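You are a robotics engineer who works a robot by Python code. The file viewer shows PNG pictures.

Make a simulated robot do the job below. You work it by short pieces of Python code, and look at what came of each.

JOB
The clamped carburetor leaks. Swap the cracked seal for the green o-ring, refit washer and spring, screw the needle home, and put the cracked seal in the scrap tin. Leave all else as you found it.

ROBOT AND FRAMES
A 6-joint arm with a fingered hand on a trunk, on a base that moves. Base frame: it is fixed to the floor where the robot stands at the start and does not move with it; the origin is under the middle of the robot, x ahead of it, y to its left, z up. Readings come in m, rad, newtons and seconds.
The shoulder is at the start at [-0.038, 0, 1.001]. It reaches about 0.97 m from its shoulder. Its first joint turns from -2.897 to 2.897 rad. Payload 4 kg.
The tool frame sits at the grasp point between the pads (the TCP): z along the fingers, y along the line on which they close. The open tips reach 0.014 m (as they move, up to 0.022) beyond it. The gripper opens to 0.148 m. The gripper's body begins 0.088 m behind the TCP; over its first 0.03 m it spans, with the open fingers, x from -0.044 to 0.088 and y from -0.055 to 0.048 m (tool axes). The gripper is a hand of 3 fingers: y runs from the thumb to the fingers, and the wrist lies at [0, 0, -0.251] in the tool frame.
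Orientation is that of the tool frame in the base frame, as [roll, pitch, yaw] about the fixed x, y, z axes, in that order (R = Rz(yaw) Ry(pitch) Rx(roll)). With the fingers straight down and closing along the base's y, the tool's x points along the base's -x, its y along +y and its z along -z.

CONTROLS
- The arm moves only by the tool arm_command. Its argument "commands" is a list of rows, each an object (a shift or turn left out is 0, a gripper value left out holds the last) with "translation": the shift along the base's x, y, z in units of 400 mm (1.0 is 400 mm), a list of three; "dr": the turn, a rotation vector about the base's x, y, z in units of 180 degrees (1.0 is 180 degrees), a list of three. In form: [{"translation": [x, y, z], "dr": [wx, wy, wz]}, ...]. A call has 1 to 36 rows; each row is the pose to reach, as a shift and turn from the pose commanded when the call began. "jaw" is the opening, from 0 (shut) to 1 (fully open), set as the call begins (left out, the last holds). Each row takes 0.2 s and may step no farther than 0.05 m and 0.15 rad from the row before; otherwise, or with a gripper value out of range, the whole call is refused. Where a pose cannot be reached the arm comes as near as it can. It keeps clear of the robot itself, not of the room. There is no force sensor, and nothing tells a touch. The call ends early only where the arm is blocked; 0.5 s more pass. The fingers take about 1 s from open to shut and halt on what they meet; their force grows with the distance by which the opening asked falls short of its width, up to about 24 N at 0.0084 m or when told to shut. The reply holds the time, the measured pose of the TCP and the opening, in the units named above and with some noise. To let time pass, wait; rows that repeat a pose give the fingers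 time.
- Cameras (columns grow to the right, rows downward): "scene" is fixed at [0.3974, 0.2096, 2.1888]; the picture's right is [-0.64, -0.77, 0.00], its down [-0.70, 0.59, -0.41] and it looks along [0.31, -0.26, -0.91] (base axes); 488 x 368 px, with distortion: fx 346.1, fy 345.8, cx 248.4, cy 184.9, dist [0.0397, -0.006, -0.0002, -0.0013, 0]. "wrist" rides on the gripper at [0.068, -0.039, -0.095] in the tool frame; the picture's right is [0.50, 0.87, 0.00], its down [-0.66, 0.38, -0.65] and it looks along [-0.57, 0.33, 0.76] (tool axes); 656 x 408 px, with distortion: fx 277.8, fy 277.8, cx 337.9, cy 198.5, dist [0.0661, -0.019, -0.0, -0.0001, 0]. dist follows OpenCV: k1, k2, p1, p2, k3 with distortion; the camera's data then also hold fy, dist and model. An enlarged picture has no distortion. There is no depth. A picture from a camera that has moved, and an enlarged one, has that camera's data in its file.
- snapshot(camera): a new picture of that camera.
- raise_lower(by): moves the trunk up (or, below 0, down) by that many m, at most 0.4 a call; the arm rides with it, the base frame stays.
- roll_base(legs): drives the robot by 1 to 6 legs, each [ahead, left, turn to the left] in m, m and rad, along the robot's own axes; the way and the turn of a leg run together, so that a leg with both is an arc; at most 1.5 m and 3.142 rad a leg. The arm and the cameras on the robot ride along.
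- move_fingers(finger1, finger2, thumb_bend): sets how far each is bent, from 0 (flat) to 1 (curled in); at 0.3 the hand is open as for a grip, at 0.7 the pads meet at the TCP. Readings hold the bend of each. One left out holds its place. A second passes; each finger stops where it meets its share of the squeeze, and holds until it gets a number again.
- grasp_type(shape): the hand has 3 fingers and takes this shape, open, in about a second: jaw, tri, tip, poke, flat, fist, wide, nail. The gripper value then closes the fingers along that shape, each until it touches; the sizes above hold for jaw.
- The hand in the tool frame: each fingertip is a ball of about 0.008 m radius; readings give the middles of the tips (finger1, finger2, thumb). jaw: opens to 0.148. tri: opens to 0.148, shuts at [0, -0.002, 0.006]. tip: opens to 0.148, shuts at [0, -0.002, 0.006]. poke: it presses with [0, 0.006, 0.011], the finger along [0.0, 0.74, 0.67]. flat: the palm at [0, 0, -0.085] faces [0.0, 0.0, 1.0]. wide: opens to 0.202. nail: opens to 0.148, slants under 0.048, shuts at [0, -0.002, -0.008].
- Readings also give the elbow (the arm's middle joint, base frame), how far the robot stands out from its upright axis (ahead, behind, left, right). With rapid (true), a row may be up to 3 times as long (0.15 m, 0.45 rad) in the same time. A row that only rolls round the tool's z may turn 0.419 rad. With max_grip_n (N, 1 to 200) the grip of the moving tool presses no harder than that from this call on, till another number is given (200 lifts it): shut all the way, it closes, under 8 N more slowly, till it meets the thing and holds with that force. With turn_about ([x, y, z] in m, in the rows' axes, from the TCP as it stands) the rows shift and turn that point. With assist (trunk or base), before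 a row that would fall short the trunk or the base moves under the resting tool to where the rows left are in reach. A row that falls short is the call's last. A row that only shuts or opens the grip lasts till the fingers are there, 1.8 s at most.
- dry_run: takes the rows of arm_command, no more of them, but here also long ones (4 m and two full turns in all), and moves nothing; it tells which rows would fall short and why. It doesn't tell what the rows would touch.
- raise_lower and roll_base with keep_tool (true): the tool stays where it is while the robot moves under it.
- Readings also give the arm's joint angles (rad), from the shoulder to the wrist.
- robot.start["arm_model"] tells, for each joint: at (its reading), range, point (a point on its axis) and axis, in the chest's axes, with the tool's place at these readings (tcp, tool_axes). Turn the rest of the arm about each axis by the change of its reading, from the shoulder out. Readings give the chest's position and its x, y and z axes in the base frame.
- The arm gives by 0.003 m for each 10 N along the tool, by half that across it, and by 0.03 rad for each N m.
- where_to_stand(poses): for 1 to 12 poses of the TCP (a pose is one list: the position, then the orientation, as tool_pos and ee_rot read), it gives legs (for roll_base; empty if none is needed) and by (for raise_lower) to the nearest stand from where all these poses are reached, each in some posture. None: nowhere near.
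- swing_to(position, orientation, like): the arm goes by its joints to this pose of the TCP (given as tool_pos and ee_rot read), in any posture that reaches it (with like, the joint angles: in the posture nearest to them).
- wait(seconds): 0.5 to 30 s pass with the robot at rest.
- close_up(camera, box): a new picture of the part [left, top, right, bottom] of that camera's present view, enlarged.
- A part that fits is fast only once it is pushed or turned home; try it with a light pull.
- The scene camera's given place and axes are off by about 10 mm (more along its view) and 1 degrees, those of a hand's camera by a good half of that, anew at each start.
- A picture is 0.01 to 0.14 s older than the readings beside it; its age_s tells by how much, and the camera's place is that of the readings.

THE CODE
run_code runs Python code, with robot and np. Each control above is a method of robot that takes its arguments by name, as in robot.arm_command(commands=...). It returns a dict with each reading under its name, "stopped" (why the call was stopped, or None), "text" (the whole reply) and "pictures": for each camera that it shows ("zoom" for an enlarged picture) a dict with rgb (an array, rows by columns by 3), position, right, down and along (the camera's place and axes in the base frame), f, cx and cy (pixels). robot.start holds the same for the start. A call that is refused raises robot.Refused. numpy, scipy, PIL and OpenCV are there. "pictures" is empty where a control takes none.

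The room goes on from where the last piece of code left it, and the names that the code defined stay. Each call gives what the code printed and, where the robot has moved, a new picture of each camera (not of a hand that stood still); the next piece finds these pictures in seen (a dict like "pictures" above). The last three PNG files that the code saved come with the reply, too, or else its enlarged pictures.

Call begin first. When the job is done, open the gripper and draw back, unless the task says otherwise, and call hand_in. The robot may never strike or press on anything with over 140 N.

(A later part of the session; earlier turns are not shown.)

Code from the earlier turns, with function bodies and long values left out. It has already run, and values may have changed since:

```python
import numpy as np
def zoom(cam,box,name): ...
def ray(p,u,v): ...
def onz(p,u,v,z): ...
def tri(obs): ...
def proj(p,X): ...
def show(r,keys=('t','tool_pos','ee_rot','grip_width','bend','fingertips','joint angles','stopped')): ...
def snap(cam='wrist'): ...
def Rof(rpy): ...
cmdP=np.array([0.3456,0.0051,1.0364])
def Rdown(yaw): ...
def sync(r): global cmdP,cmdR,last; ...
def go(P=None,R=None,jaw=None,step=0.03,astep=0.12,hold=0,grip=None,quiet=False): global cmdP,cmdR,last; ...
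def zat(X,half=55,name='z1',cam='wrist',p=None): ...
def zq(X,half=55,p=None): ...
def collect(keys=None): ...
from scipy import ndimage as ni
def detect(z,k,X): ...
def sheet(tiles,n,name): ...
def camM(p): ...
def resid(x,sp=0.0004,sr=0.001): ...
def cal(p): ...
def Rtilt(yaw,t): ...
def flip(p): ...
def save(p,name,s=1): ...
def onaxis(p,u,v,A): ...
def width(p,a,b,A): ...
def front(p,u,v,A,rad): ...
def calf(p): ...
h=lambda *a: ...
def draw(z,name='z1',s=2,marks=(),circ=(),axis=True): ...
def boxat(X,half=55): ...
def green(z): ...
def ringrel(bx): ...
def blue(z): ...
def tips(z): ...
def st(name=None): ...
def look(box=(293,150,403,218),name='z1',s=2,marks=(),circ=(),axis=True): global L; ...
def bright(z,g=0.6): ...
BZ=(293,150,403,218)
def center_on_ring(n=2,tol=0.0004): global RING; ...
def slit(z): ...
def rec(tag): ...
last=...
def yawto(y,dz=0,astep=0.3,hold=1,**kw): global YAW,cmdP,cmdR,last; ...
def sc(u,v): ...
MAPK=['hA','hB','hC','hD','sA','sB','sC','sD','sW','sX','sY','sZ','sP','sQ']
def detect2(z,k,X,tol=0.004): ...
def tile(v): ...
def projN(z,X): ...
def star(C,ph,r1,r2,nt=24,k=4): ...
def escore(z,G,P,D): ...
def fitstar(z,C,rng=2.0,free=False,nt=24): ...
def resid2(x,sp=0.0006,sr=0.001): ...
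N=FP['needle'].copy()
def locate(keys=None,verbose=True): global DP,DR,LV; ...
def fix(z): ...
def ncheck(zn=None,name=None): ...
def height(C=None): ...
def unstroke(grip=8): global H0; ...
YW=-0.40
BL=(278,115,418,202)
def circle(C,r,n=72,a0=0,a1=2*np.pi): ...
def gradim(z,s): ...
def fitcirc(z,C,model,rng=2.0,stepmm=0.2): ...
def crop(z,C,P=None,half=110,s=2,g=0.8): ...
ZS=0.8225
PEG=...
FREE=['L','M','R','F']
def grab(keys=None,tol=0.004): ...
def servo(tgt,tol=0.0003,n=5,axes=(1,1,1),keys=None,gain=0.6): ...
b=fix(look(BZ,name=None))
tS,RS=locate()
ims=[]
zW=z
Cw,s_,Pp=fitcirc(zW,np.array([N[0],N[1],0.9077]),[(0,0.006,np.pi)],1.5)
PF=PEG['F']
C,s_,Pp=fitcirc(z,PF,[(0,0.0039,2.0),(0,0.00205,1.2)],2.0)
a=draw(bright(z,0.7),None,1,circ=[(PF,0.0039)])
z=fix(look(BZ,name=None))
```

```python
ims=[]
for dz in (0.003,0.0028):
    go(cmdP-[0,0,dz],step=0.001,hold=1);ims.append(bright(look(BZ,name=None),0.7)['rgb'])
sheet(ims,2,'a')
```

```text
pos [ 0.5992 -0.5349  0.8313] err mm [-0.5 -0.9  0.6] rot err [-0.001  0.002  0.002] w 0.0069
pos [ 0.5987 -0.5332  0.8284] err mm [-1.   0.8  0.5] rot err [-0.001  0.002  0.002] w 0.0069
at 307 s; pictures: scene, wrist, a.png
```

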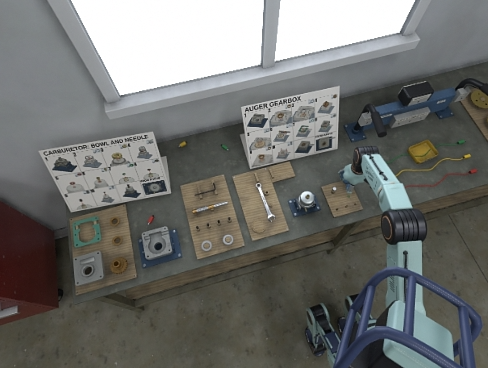

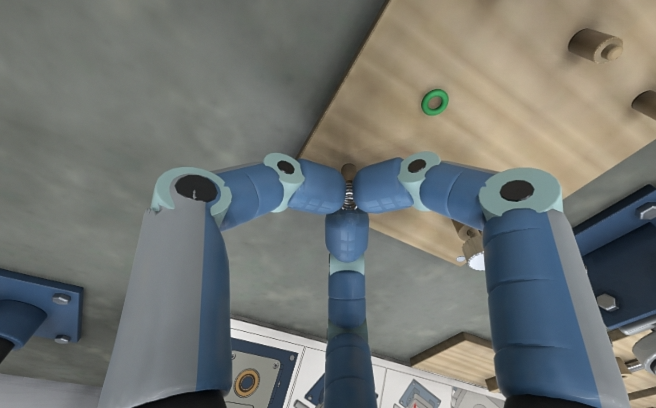

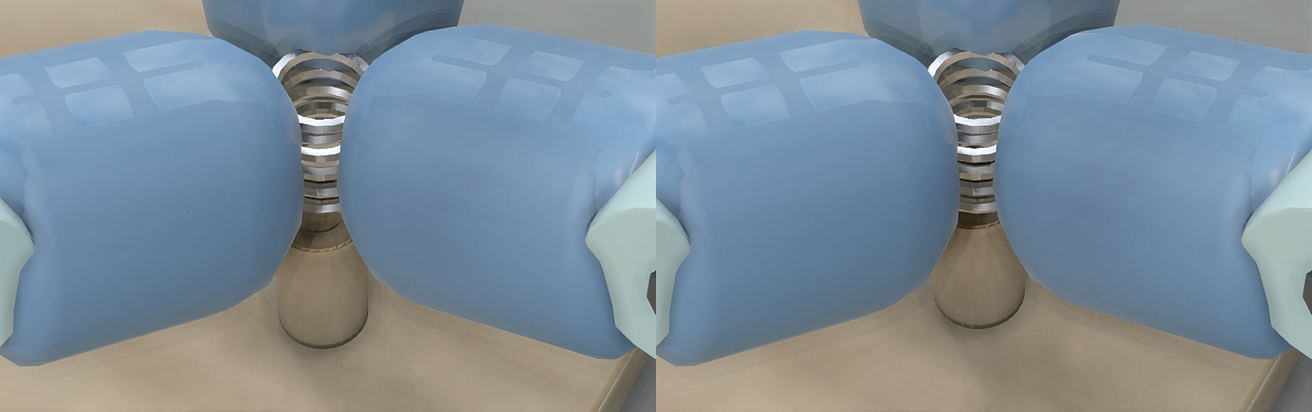

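```python
ims=[]
go(cmdP-[0,0,0.0017],step=0.001,hold=1);ims.append(bright(look(BZ,name=None),0.7)['rgb'])
go(jaw=0.14,hold=3);ims.append(bright(look(BZ,name=None),0.7)['rgb']);locate();SPRING_PARK=cmdP.copy()
go(cmdP+[0,0,0.02],step=0.005,hold=1);ims.append(bright(look(BZ,name=None),0.7)['rgb']);FREE.remove('F')
sheet(ims,2,'a')
```

```text
pos [ 0.5998 -0.5341  0.8275] err mm [ 0.1 -0.1  1.3] rot err [-0.001  0.002  0.002] w 0.007
pos [ 0.5997 -0.5342  0.8276] err mm [-0.  -0.2  1.4] rot err [-0.001  0.002  0.002] w 0.0208
  fix tcp [ 598.56 -533.76  827.1 ] sd [0.06 0.11 0.14] tilt [-1.5 -0.7] ['sD', 'pM'] res 0.3
pos [ 0.599  -0.5332  0.8462] err mm [-0.7  0.8 -0. ] rot err [-0.001  0.002  0.002] w 0.0208
at 310 s; pictures: scene, wrist, a.png
```

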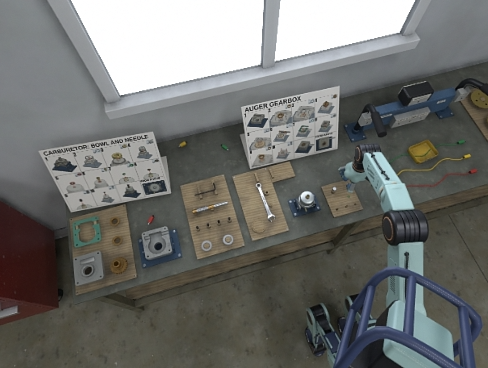

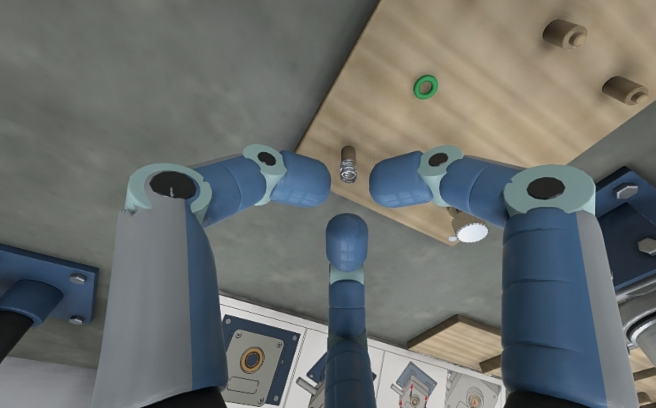

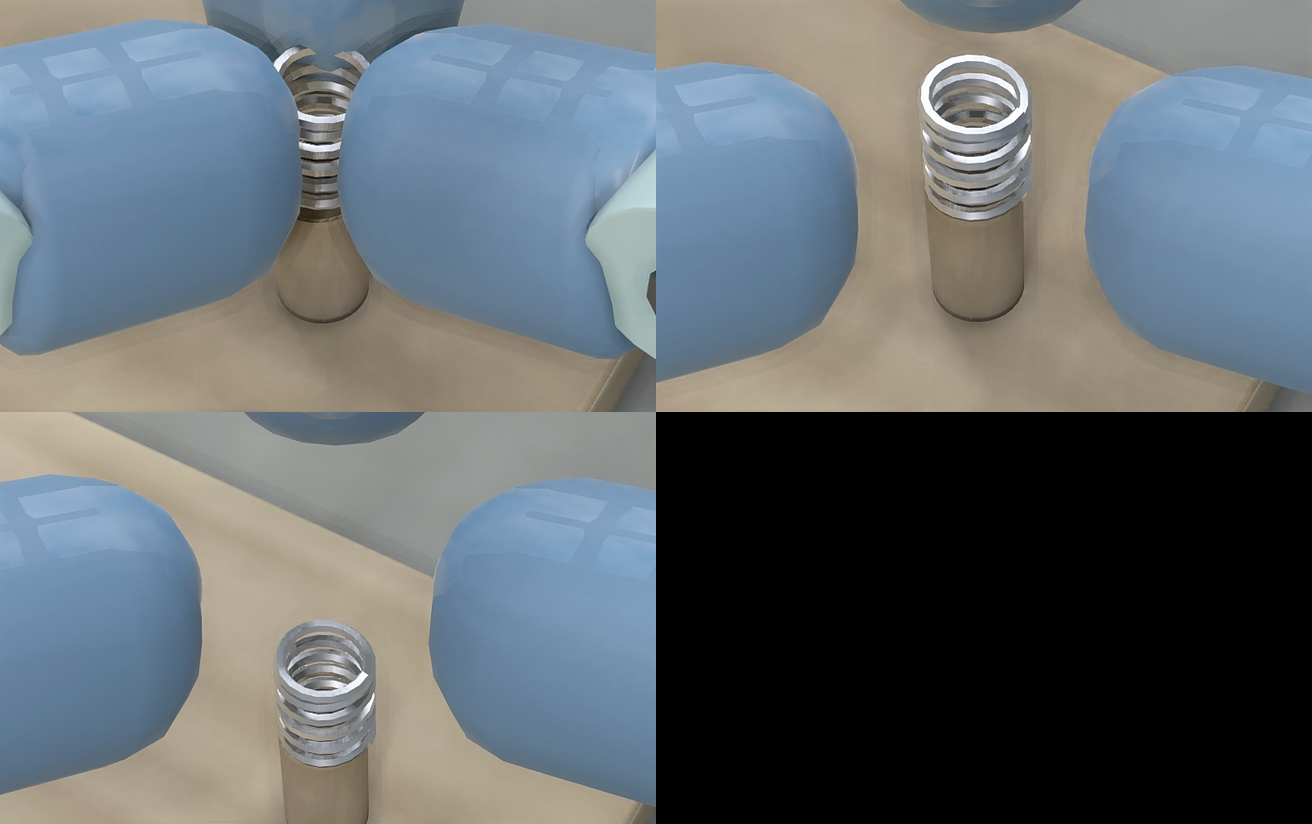

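```python
PM=PEG['M']
go([cmdP[0],cmdP[1],0.86],quiet=True)
go([PEG['L'][0]+0.0005,PEG['L'][1]-0.0005,0.86],step=0.02,quiet=True)
go([cmdP[0],cmdP[1],0.832],step=0.01,hold=1,quiet=True)
t,_=servo([PEG['L'][0],PEG['L'][1],0.830],tol=0.0005,n=3)
BC=(238,120,458,257)
def caps():
    z=look(BC,name=None);im=z['rgb'].astype(float)
    m=ni.binary_opening((im.mean(2)<105)&(im[...,2]<im[...,0]*1.25)&(im[...,2]>im[...,0]*0.72),iterations=3)
    mint=(im[...,1]>im[...,0]*1.08)&(im[...,1]>im[...,2]*0.95)
    lab,n=ni.label(m);out=[]
    for i in range(1,n+1):
        k=lab==i;A=k.sum()
        if 700<A<2600 and mint[ni.binary_dilation(k,iterations=7)&~ni.binary_dilation(k,iterations=3)].mean()>0.6:
            yy,xx=np.nonzero(k);out.append((round(xx.mean(),1),round(yy.mean(),1)))
    return sorted(out),z
for j in (0.14,0.1,0.07):
    go(jaw=j,hold=3,quiet=True);c,z=caps();print('free',j,last['grip_width'],np.round(np.mean([np.hypot(*p[:2]) for p in last['fingertips']])*1000,1),c)
go(jaw=0.12,hold=2,quiet=True)
ims=[]
for zt in (0.8245,0.8235,0.8225,0.8215,0.820,0.818,0.8155):
    go([cmdP[0],cmdP[1],cmdP[2]+zt-t[2]],hold=1,quiet=True);t,_=locate(verbose=False)
    go(jaw=0.0,grip=2,hold=4,quiet=True);c,z=caps()
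    print('shoulder at z_tool',round((t[2]-ZS)*1000,1),'w',last['grip_width'],'radial',np.round(np.mean([np.hypot(*p[:2]) for p in last['fingertips']])*1000,1),c,round(c[1][0]-c[0][0],1) if len(c)==2 else '')
    ims.append(bright(look(BZ,name=None),0.7)['rgb'][:,160:490])
    go(jaw=0.12,hold=2,quiet=True)
sheet(ims,4,'a');go(cmdP+[0,0,0.03],step=0.01)
```

```text
servo off [ 0.12  0.79 -1.62] 4
  servo off [-0.12 -0.03  0.23] 4
free 0.14 0.0208 18.4 [(np.float64(58.5), np.float64(292.9)), (np.float64(569.5), np.float64(296.2))]
free 0.1 0.0143 15.0 [(np.float64(85.0), np.float64(283.6)), (np.float64(544.3), np.float64(286.1))]
free 0.07 0.0102 12.4 [(np.float64(110.6), np.float64(271.8)), (np.float64(524.1), np.float64(275.6))]
shoulder at z_tool 1.9 w 0.0 radial 7.8 [(np.float64(143.7), np.float64(262.8)), (np.float64(481.6), np.float64(258.9))] 337.9
shoulder at z_tool 1.3 w 0.0 radial 7.8 [(np.float64(139.4), np.float64(263.5)), (np.float64(485.6), np.float64(259.2))] 346.2
shoulder at z_tool 0.0 w 0.0016 radial 9.1 [(np.float64(132.1), np.float64(267.5)), (np.float64(496.5), np.float64(263.6))] 364.4
shoulder at z_tool -0.9 w 0.001 radial 9.0 [(np.float64(131.3), np.float64(267.1)), (np.float64(495.7), np.float64(264.3))] 364.4
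shoulder at z_tool -1.6 w 0.001 radial 9.2 [(np.float64(130.8), np.float64(267.1)), (np.float64(496.0), np.float64(264.5))] 365.2
shoulder at z_tool -2.8 w 0.0041 radial 10.0 [(np.float64(124.8), np.float64(268.8)), (np.float64(504.4), np.float64(267.9))] 379.6
shoulder at z_tool -5.4 w 0.0048 radial 10.6 [(np.float64(116.8), np.float64(270.3)), (np.float64(502.9), np.float64(266.8))] 386.1
pos [ 0.551  -0.4196  0.8432] err mm [ 0.1  0.4 -0.2] rot err [-0.001  0.001  0.001] w 0.0184
at 346 s; pictures: scene, wrist, a.png
```

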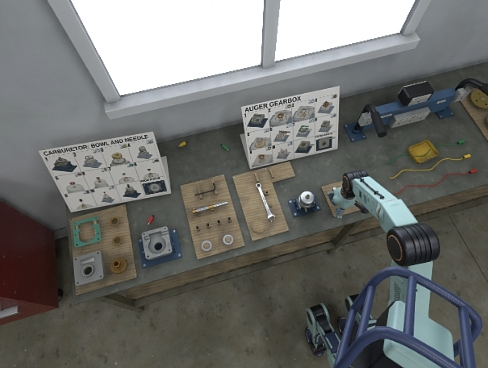

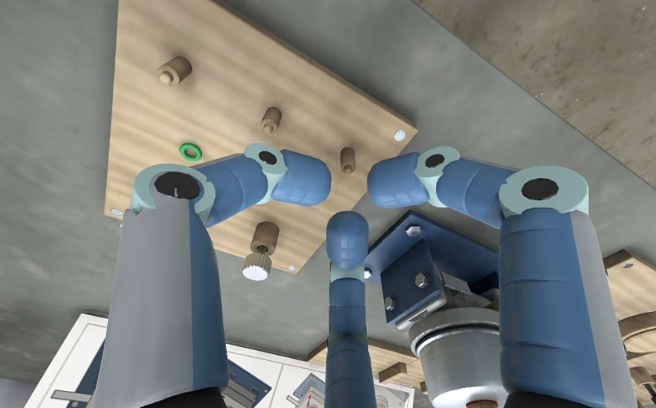

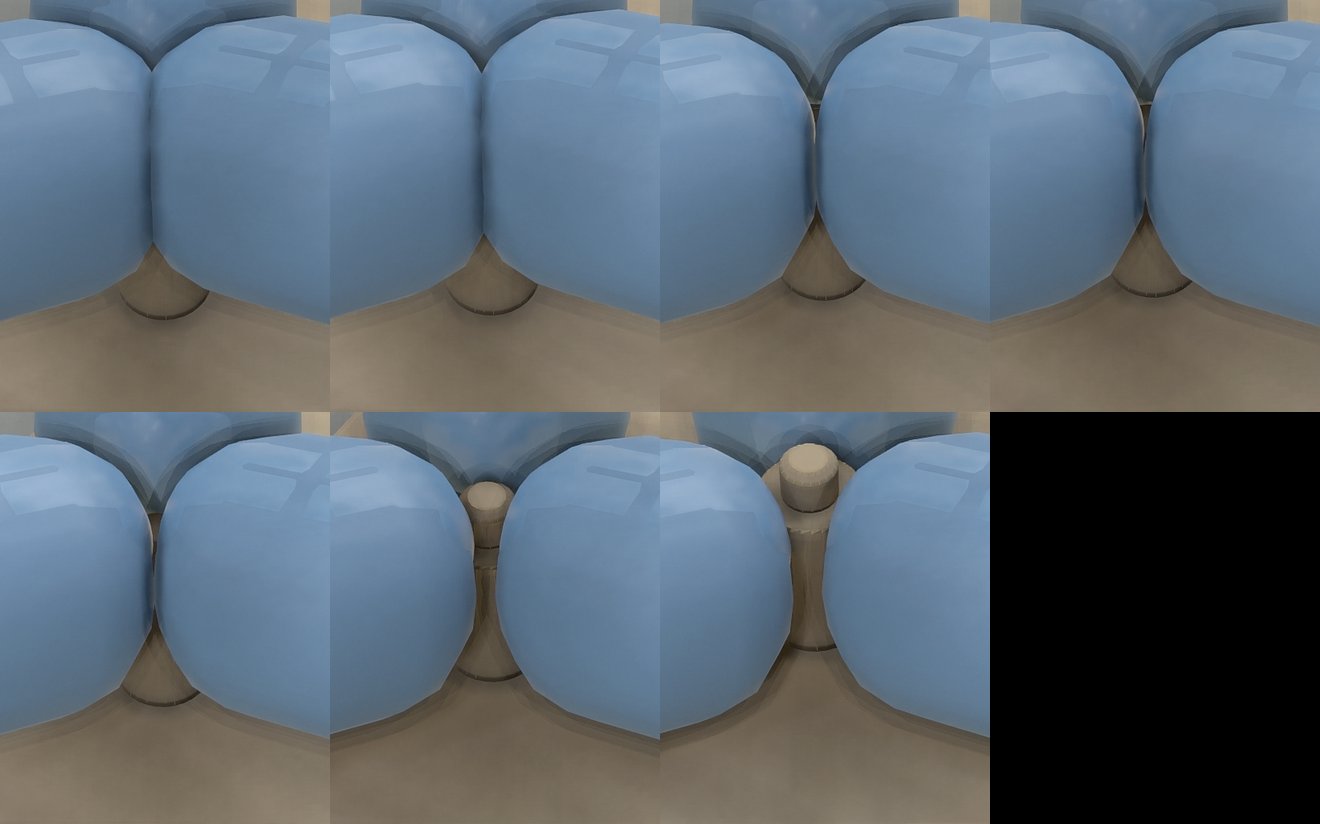

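```python
go([cmdP[0],cmdP[1],0.94],quiet=True)
go([N[0],N[1]-0.0004,0.94],jaw=0.16,quiet=True)
go([cmdP[0],cmdP[1],0.922],step=0.006,hold=1,quiet=True)
WV=[];T=[]
for y in (-3.54,-1.45,YW):
    yawto(y,hold=2);locate();z=fix(look((293,140,403,208),name=None))
    C,s_,Pp=fitcirc(z,np.array([N[0]-0.0005,N[1],0.9077]),[(0,0.006,np.pi),(0,0.0027,np.pi)],1.2);WV.append((z,C));T.append(crop(z,C,Pp,130,g=0.7));print(y,C*1000,s_)
WX,e=tri([(z,*projN(z,C)) for z,C in WV]);print('washer top centre',WX*1000,np.array(e)*1000)
sheet(T,3,'a')
```

```text
fix tcp [ 653.45 -330.57  921.82] sd [0.09 0.1  0.08] tilt [-0.4 -2.5] ['hB', 'hC', 'hD', 'sA', 'sB', 'sC', 'sD', 'sW'] res 1.0
-3.54 [ 654.1548 -329.3279  907.7   ] 3.0546343038422563
  fix tcp [ 654.47 -329.64  921.13] sd [0.14 0.12 0.15] tilt [0.2 0.6] ['hA', 'hB', 'hD', 'sA', 'sB'] res 1.2
-1.45 [ 653.9464 -329.2499  907.7   ] 3.6652262302732077
  fix tcp [ 653.75 -329.39  920.76] sd [0.08 0.16 0.09] tilt [-1.1  2.6] ['hA', 'hB', 'hC', 'sD', 'sW', 'sX'] res 1.3
-0.4 [ 653.9546 -329.4236  907.7   ] 3.599659330267744
washer top centre [ 654.047 -329.367  907.531] [0.0203 0.0256 0.0419]
at 356 s; pictures: scene, wrist, a.png
```

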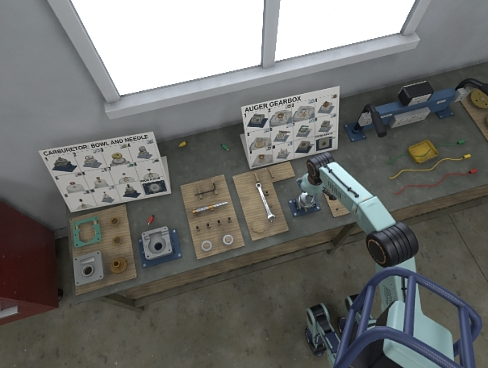

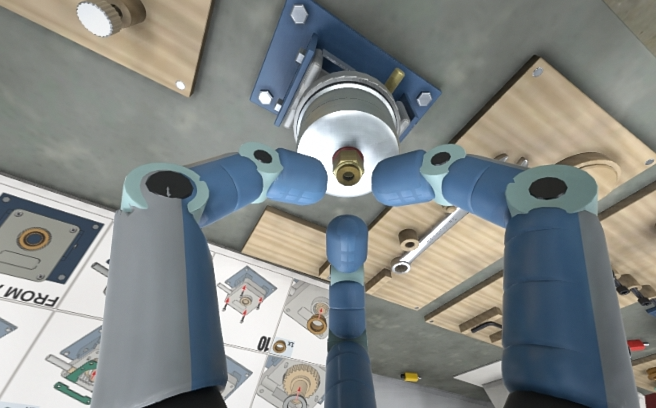

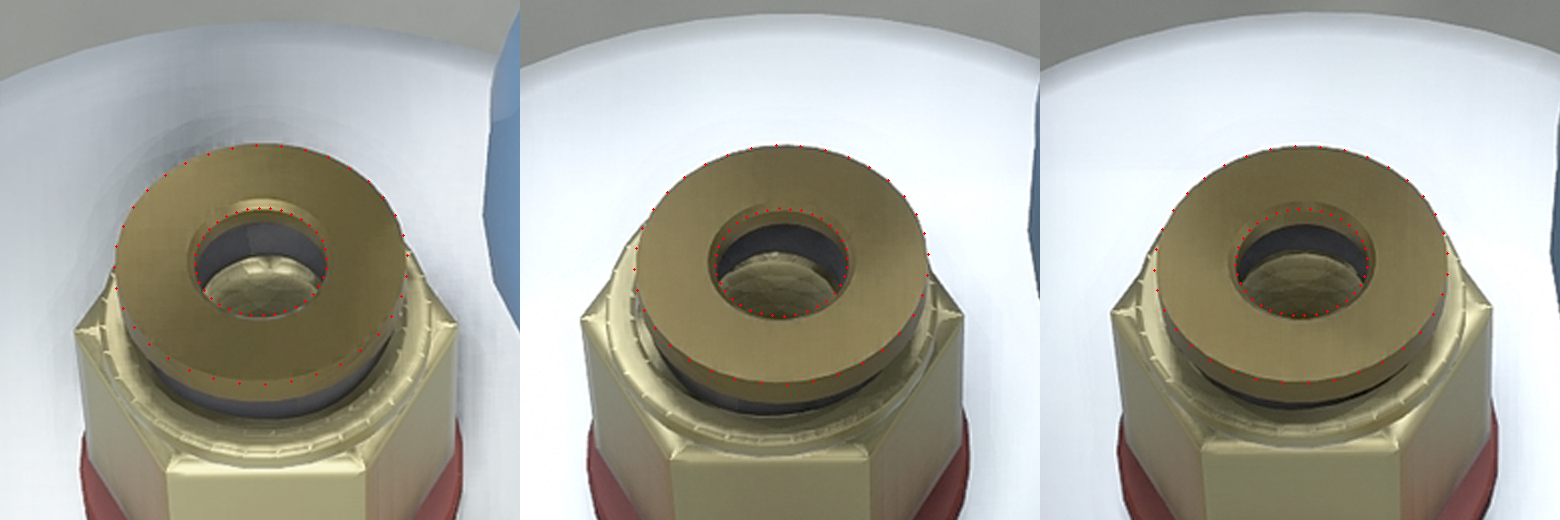

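```python
def servo2(tgt,tolxy=0.0003,tolz=0.00015,n=8,keys=None,gain=0.6):
    tol=np.array([tolxy,tolxy,tolz])
    for i in range(n):
        t,Rt=locate(keys,verbose=False);d=np.asarray(tgt)-t
        print('  off',np.round(d*1000,2),len(LV['o']),end=';')
        if (np.abs(d)<tol).all() or i==n-1: break
        dd=d*np.where(np.abs(d)>0.0015,0.8,gain)*(np.abs(d)>tol*0.5)
        go(cmdP+dd,step=0.003,hold=1,quiet=True)
    print();return t,Rt
go(jaw=0.10,hold=3,quiet=True)
go(cmdP+[0.0002,0,-0.011],step=0.003,hold=1,quiet=True)
t,_=servo2([WX[0],WX[1],0.9061])
a=fix(look(BZ,name=None));draw(bright(a,0.7),'z1',circ=[(WX,0.006)]);print(caps()[0])
```

```text
off [ 1.08  0.52 -4.09] 6;  off [-0.4   0.07 -1.36] 6;  off [-0.31 -0.21 -0.63] 6;  off [-0.37 -0.2  -0.45] 6;  off [-0.37 -0.22 -0.48] 6;  off [0.37 0.51 0.62] 6;  off [-0.32 -0.23  0.61] 6;  off [-0.33 -0.15 -0.19] 6;
[(np.float64(79.9), np.float64(286.5)), (np.float64(544.0), np.float64(286.1))]
at 363 s; pictures: scene, wrist, z1.png
```

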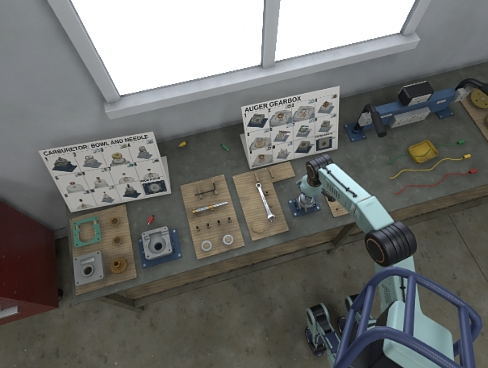

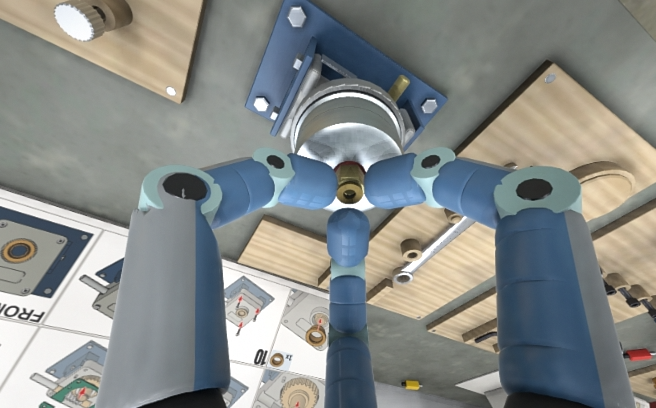

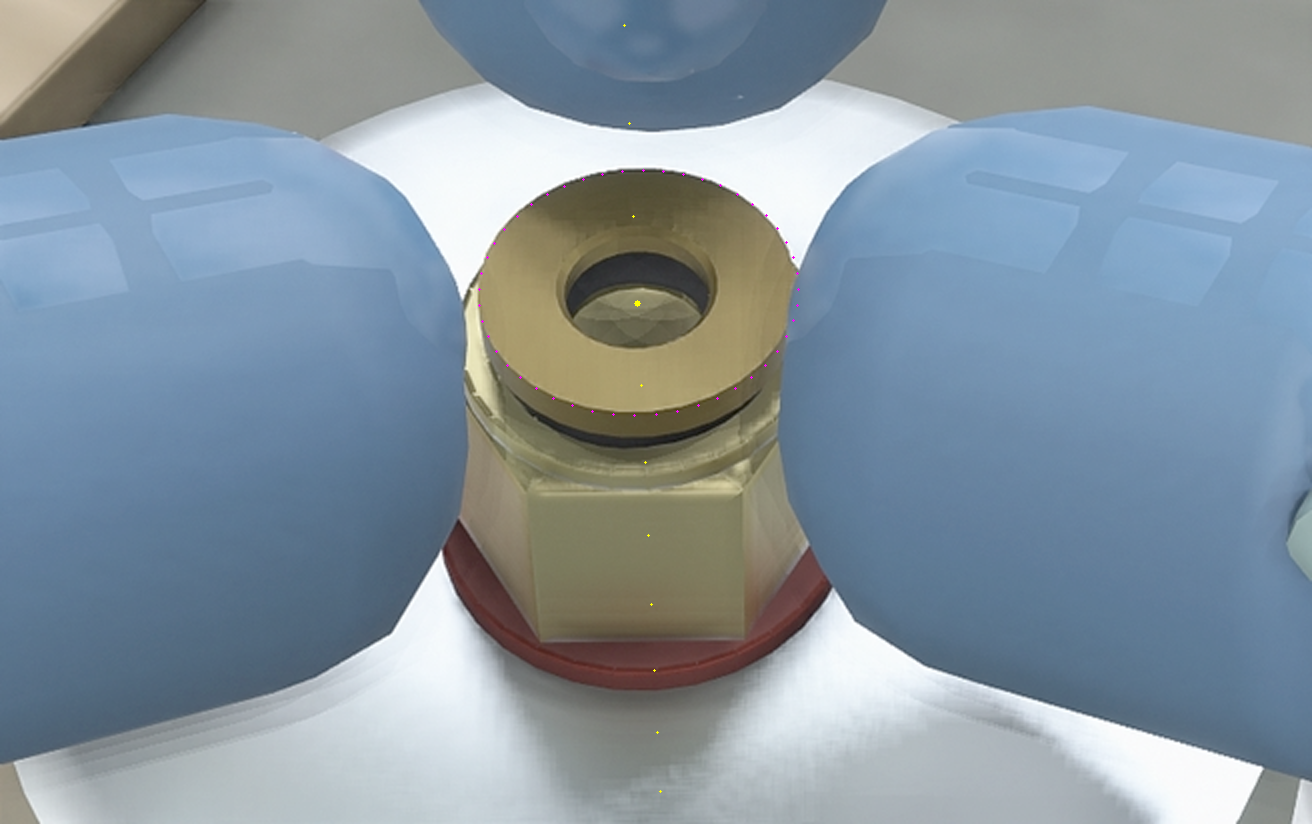

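```python
def radial():
    c,_=caps()
    return (round(12.4+(c[1][0]-c[0][0]-413.5)/16.3,2),c) if len(c)==2 else c
go(jaw=0.0,grip=2,hold=4);print(radial());tW,RW=locate();b=fix(look(BZ,name=None));draw(bright(b,0.6),'z1',circ=[(WX,0.006),(WX,0.003)])
go(cmdP+[0,0,0.0025],step=0.0007,hold=1);print(radial());locate();c=fix(look(BZ,name=None));draw(bright(c,0.6),'z2')
```

```text
pos [ 0.6544 -0.3272  0.9067] err mm [-0.1  2.2 -0. ] rot err [0.002 0.    0.001] w 0.0053
[(np.float64(119.4), np.float64(270.9)), (np.float64(322.0), np.float64(359.6)), (np.float64(507.2), np.float64(268.4))]
  fix tcp [ 654.38 -329.13  906.47] sd [0.06 0.11 0.07] tilt [-0.5  1.5] ['hA', 'hB', 'hC', 'sD', 'sW', 'sX'] res 1.1
pos [ 0.6539 -0.3286  0.9077] err mm [-0.6  0.8 -1.5] rot err [ 0.001 -0.001  0.001] w 0.0053
(np.float64(10.79), [(np.float64(119.8), np.float64(271.5)), (np.float64(507.0), np.float64(268.6))])
  fix tcp [ 654.07 -329.87  908.75] sd [0.07 0.14 0.08] tilt [-0.7  1.8] ['hA', 'hB', 'hC', 'sD', 'sW', 'sX'] res 1.2
at 366 s; pictures: scene, wrist, z1.png, z2.png
```

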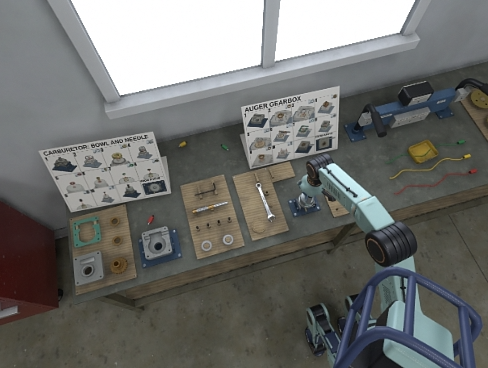

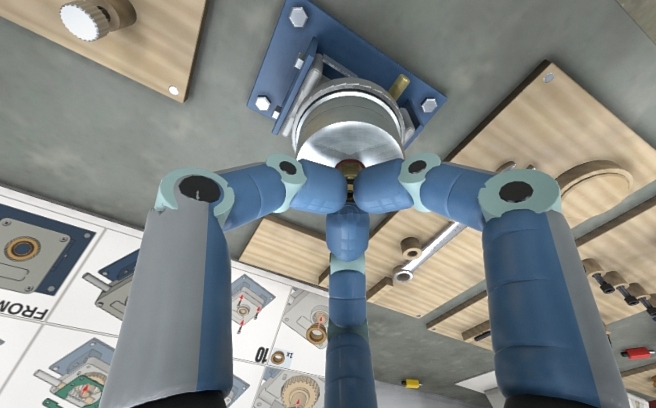

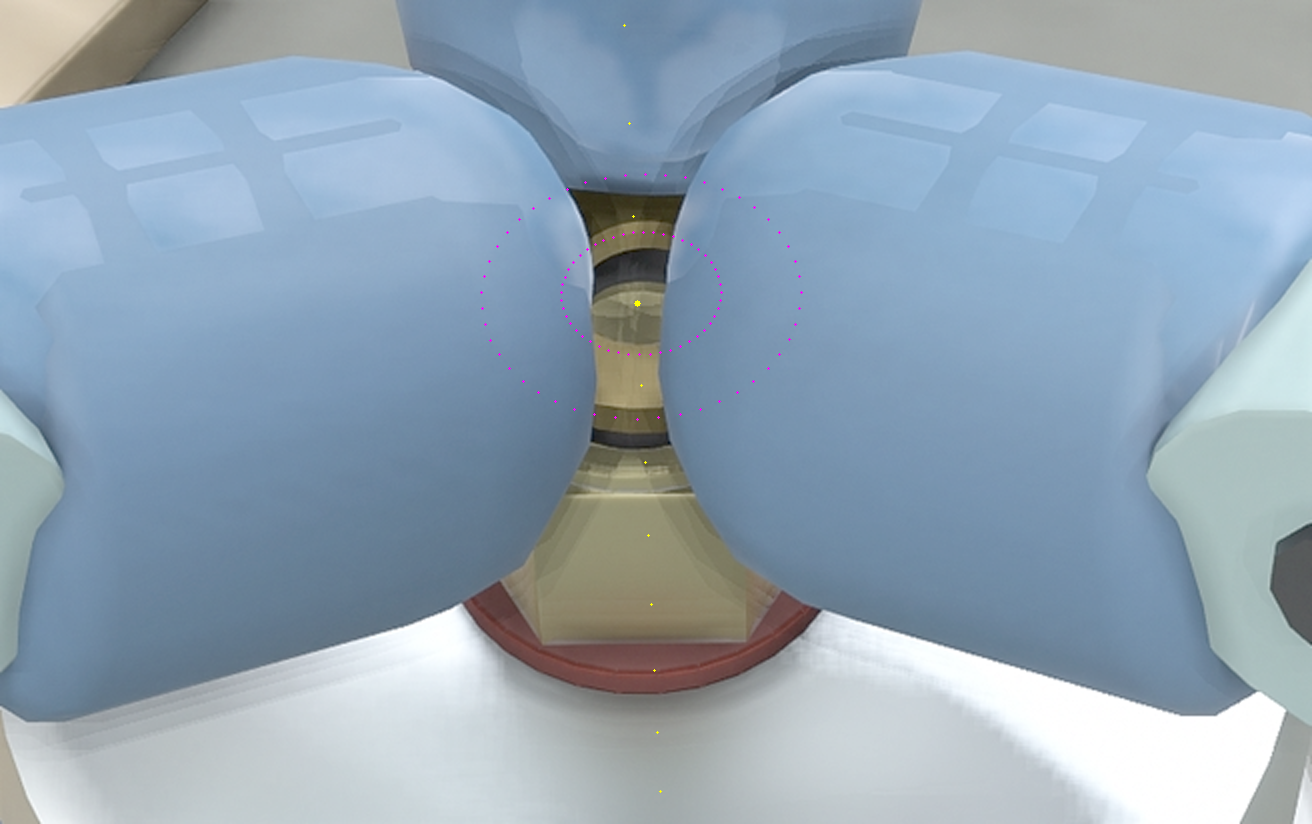

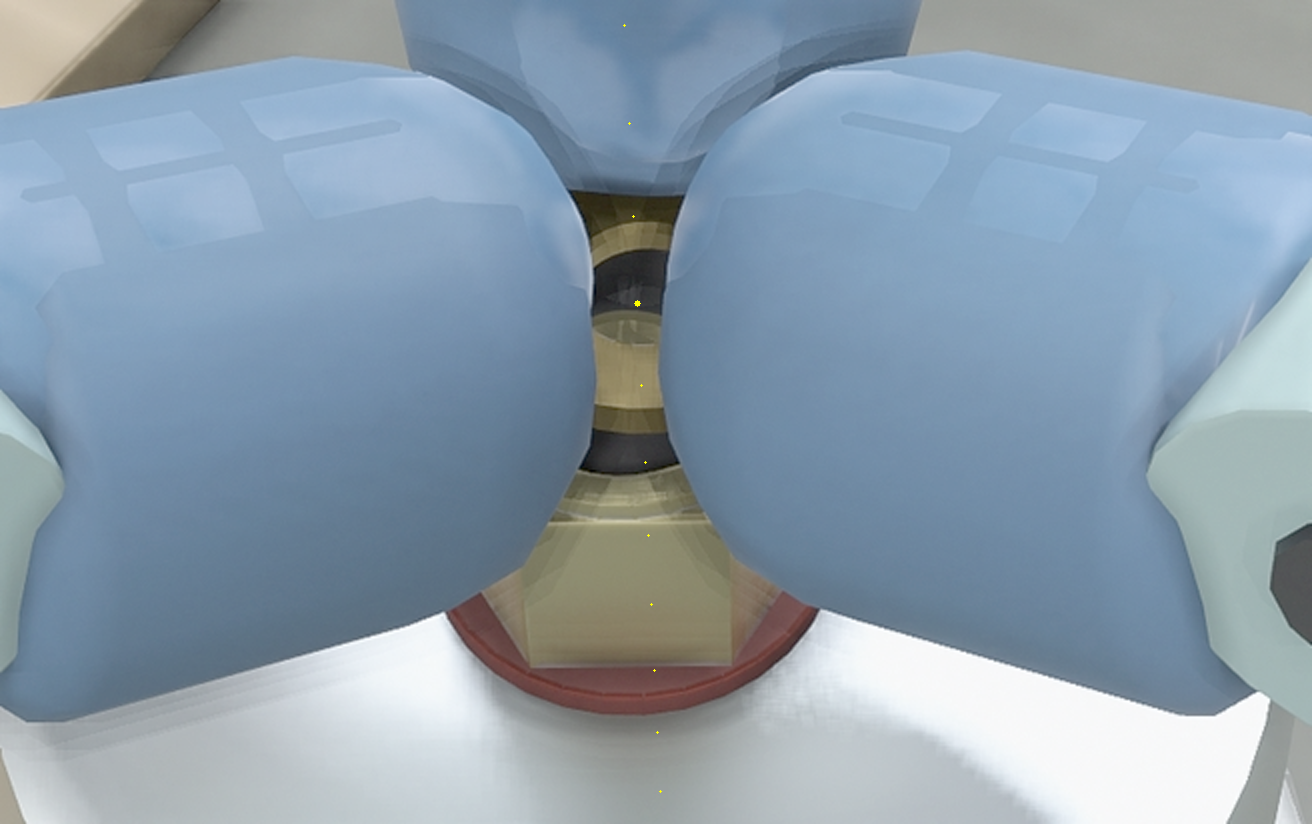

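```python
go(cmdP+[0,0,0.018],step=0.003,hold=1);locate();zs=fix(look((293,135,403,203),name=None));draw(bright(zs,0.6),'z2',axis=False)
PL=PEG['L']
go([PL[0]+0.0006,PL[1],cmdP[2]],step=0.01,quiet=True)
go([cmdP[0],cmdP[1],0.834],step=0.01,hold=1)
t,_=servo2([PL[0]+0.0002,PL[1]+0.0005,0.8285],tolxy=0.0003,tolz=0.0008,n=6)
z=fix(look(BZ,name=None));draw(bright(z,0.6),'z1',circ=[(PL,0.0039),(np.array([PL[0],PL[1],0.8085]),0.0039)]);print(radial())
```

```text
pos [ 0.6541 -0.3297  0.9256] err mm [-0.4 -0.3 -1.6] rot err [0.002 0.    0.001] w 0.0053
  fix tcp [ 653.98 -329.43  926.96] sd [0.08 0.09 0.08] tilt [-0.6  1.1] ['hA', 'hB', 'hC', 'sD', 'sW', 'sX', 'sZ'] res 0.9
pos [ 0.5515 -0.4194  0.8333] err mm [ 0.5  0.6 -0.7] rot err [0.002 0.    0.001] w 0.0053
  off [ 0.25  0.98 -5.41] 5;  off [-0.25 -0.06 -1.  ] 4;  off [0.01 0.2  0.17] 4;
(np.float64(10.72), [(np.float64(120.4), np.float64(271.0)), (np.float64(506.5), np.float64(268.8))])
at 374 s; pictures: scene, wrist, z2.png, z1.png
```

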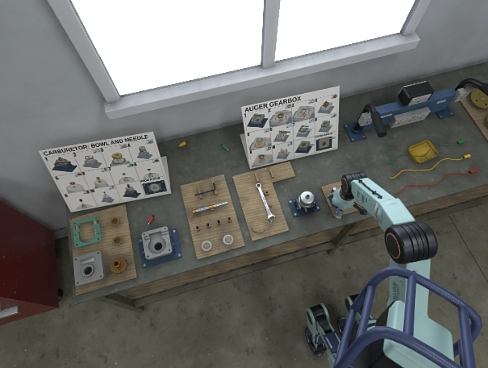

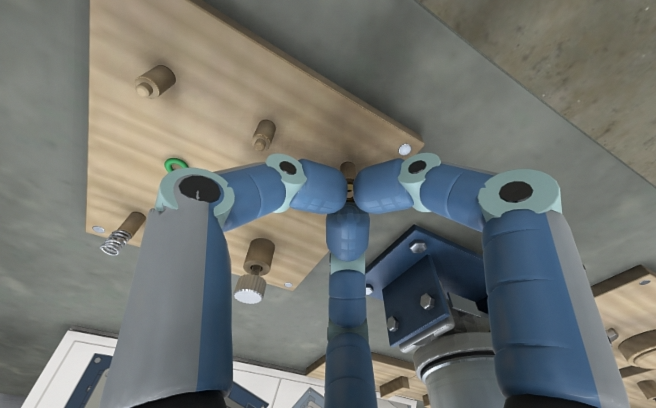

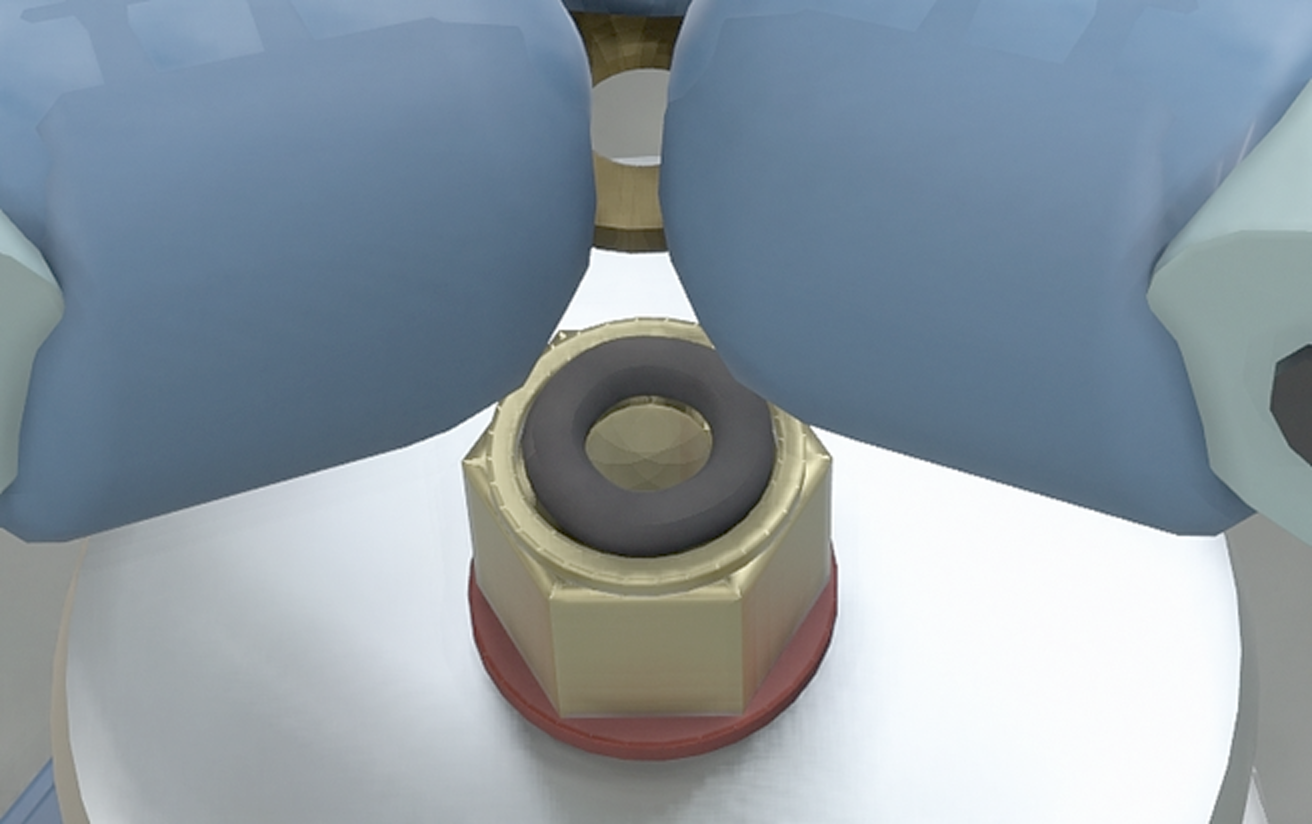

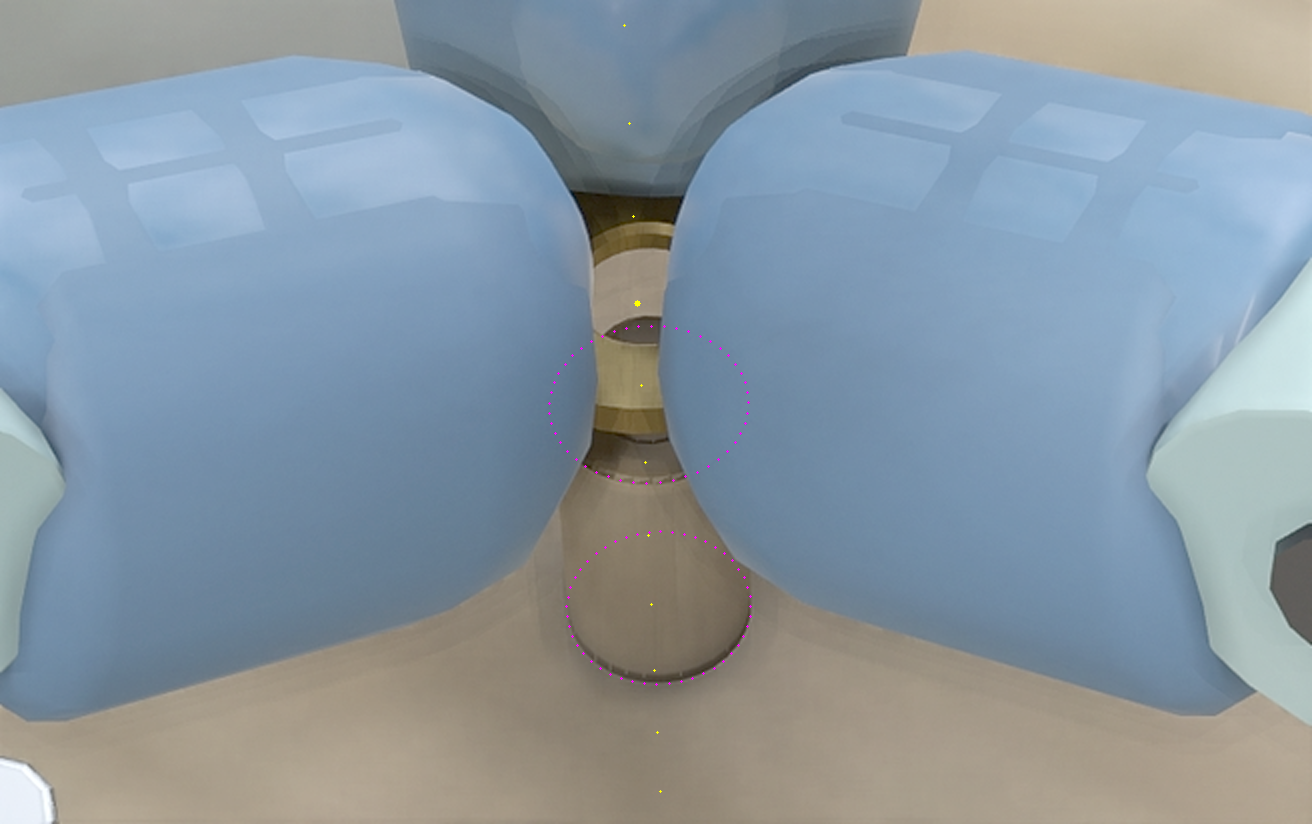

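```python
ims=[]
for dz in (0.002,0.0015,0.0017):
    go(cmdP-[0,0,dz],step=0.001,hold=1,quiet=True);locate();print(radial());ims.append(bright(look(BZ,name=None),0.6)['rgb'][:,160:490])
sheet(ims,3,'a')
```

```text
fix tcp [ 550.64 -419.68  827.09] sd [0.04 0.04 0.06] tilt [-0.2  1.7] ['sB', 'sC', 'sD', 'sW'] res 0.6
(np.float64(10.73), [(np.float64(120.4), np.float64(270.9)), (np.float64(506.6), np.float64(268.9))])
  fix tcp [ 551.14 -419.06  825.71] sd [0.03 0.04 0.06] tilt [-0.9  1.4] ['sB', 'sC', 'sD', 'sW'] res 0.4
(np.float64(10.74), [(np.float64(120.2), np.float64(271.1)), (np.float64(506.7), np.float64(268.8))])
  fix tcp [ 551.04 -419.19  823.55] sd [0.04 0.04 0.08] tilt [0.  1.5] ['sC', 'sD', 'pM', 'pR'] res 0.2
(np.float64(10.74), [(np.float64(120.3), np.float64(270.9)), (np.float64(506.7), np.float64(268.9))])
at 376 s; pictures: scene, wrist, a.png
```

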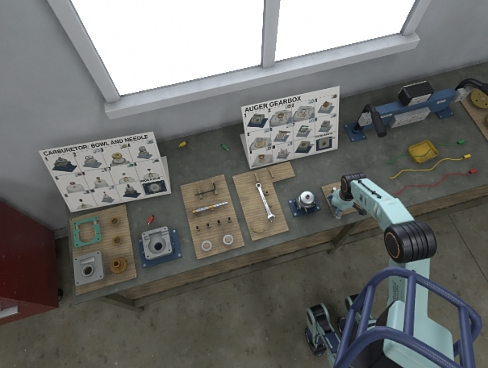

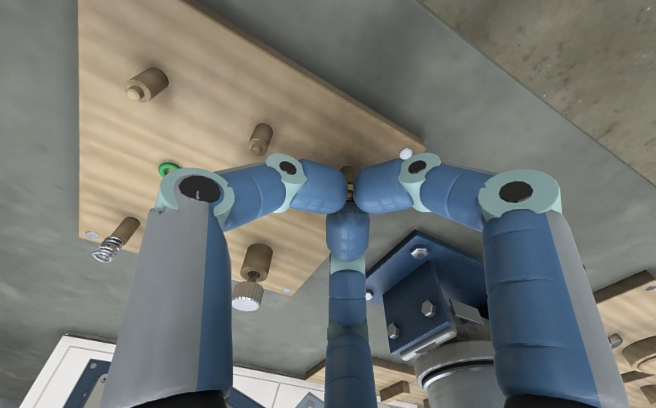

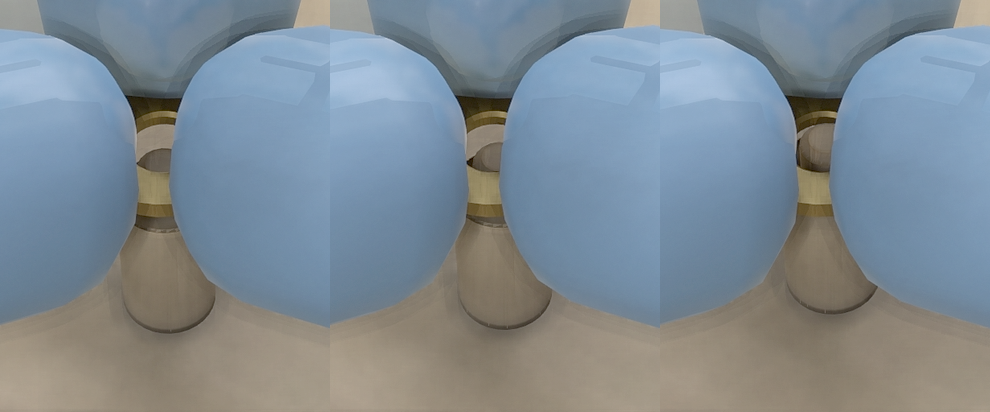

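```python
go(cmdP-[0,0,0.0006],step=0.001,hold=1,quiet=True);locate()
go(jaw=0.11,hold=3,quiet=True);a=fix(look(BZ,name=None));FREE.remove('L')
C,s_,Pp=fitcirc(a,np.array([PL[0],PL[1],ZS+0.0016]),[(0,0.006,np.pi),(0,0.003,np.pi)],1.5);print('washer on peg',C*1000,s_);T=[crop(a,C,Pp,130,g=0.7)]
go(cmdP+[0,0,0.02],step=0.005,quiet=True)
go([cmdP[0],cmdP[1],0.94],quiet=True)
go([N[0],N[1]-0.0004,0.94],jaw=0.16,quiet=True)
go([cmdP[0],cmdP[1],0.919],step=0.006,hold=1,quiet=True)
OV=[]
for y in (-3.54,-1.45,YW):
    yawto(y,hold=2);locate();z=fix(look((293,140,403,208),name=None));OV.append(z)
    T.append(crop(z,np.array([N[0],N[1],0.9045]),np.vstack([circle(np.array([N[0],N[1],0.90435]),0.0058)[0],circle(np.array([N[0],N[1],0.9041]),0.0069)[0]]),130,g=0.6))
sheet(T,2,'a')
```

```text
fix tcp [ 550.4  -418.74  822.55] sd [0.05 0.04 0.09] tilt [0.5 1.3] ['sC', 'sD', 'pM', 'pR'] res 0.6
washer on peg [ 549.9131 -419.5093  824.1   ] 3.988135721027579
  fix tcp [ 653.51 -330.3   918.53] sd [0.08 0.09 0.07] tilt [ 0.2 -1.5] ['hB', 'hC', 'hD', 'sA', 'sB', 'sC', 'sD', 'sW'] res 1.0
  fix tcp [ 653.88 -330.02  918.69] sd [0.17 0.13 0.16] tilt [-1.4  2.5] ['hA', 'hB', 'hD', 'sB'] res 1.3
  fix tcp [ 654.22 -329.3   917.83] sd [0.07 0.12 0.08] tilt [-2.7  1.5] ['hA', 'hB', 'hC', 'sD', 'sW', 'sX'] res 1.0
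at 390 s; pictures: scene, wrist, a.png
```

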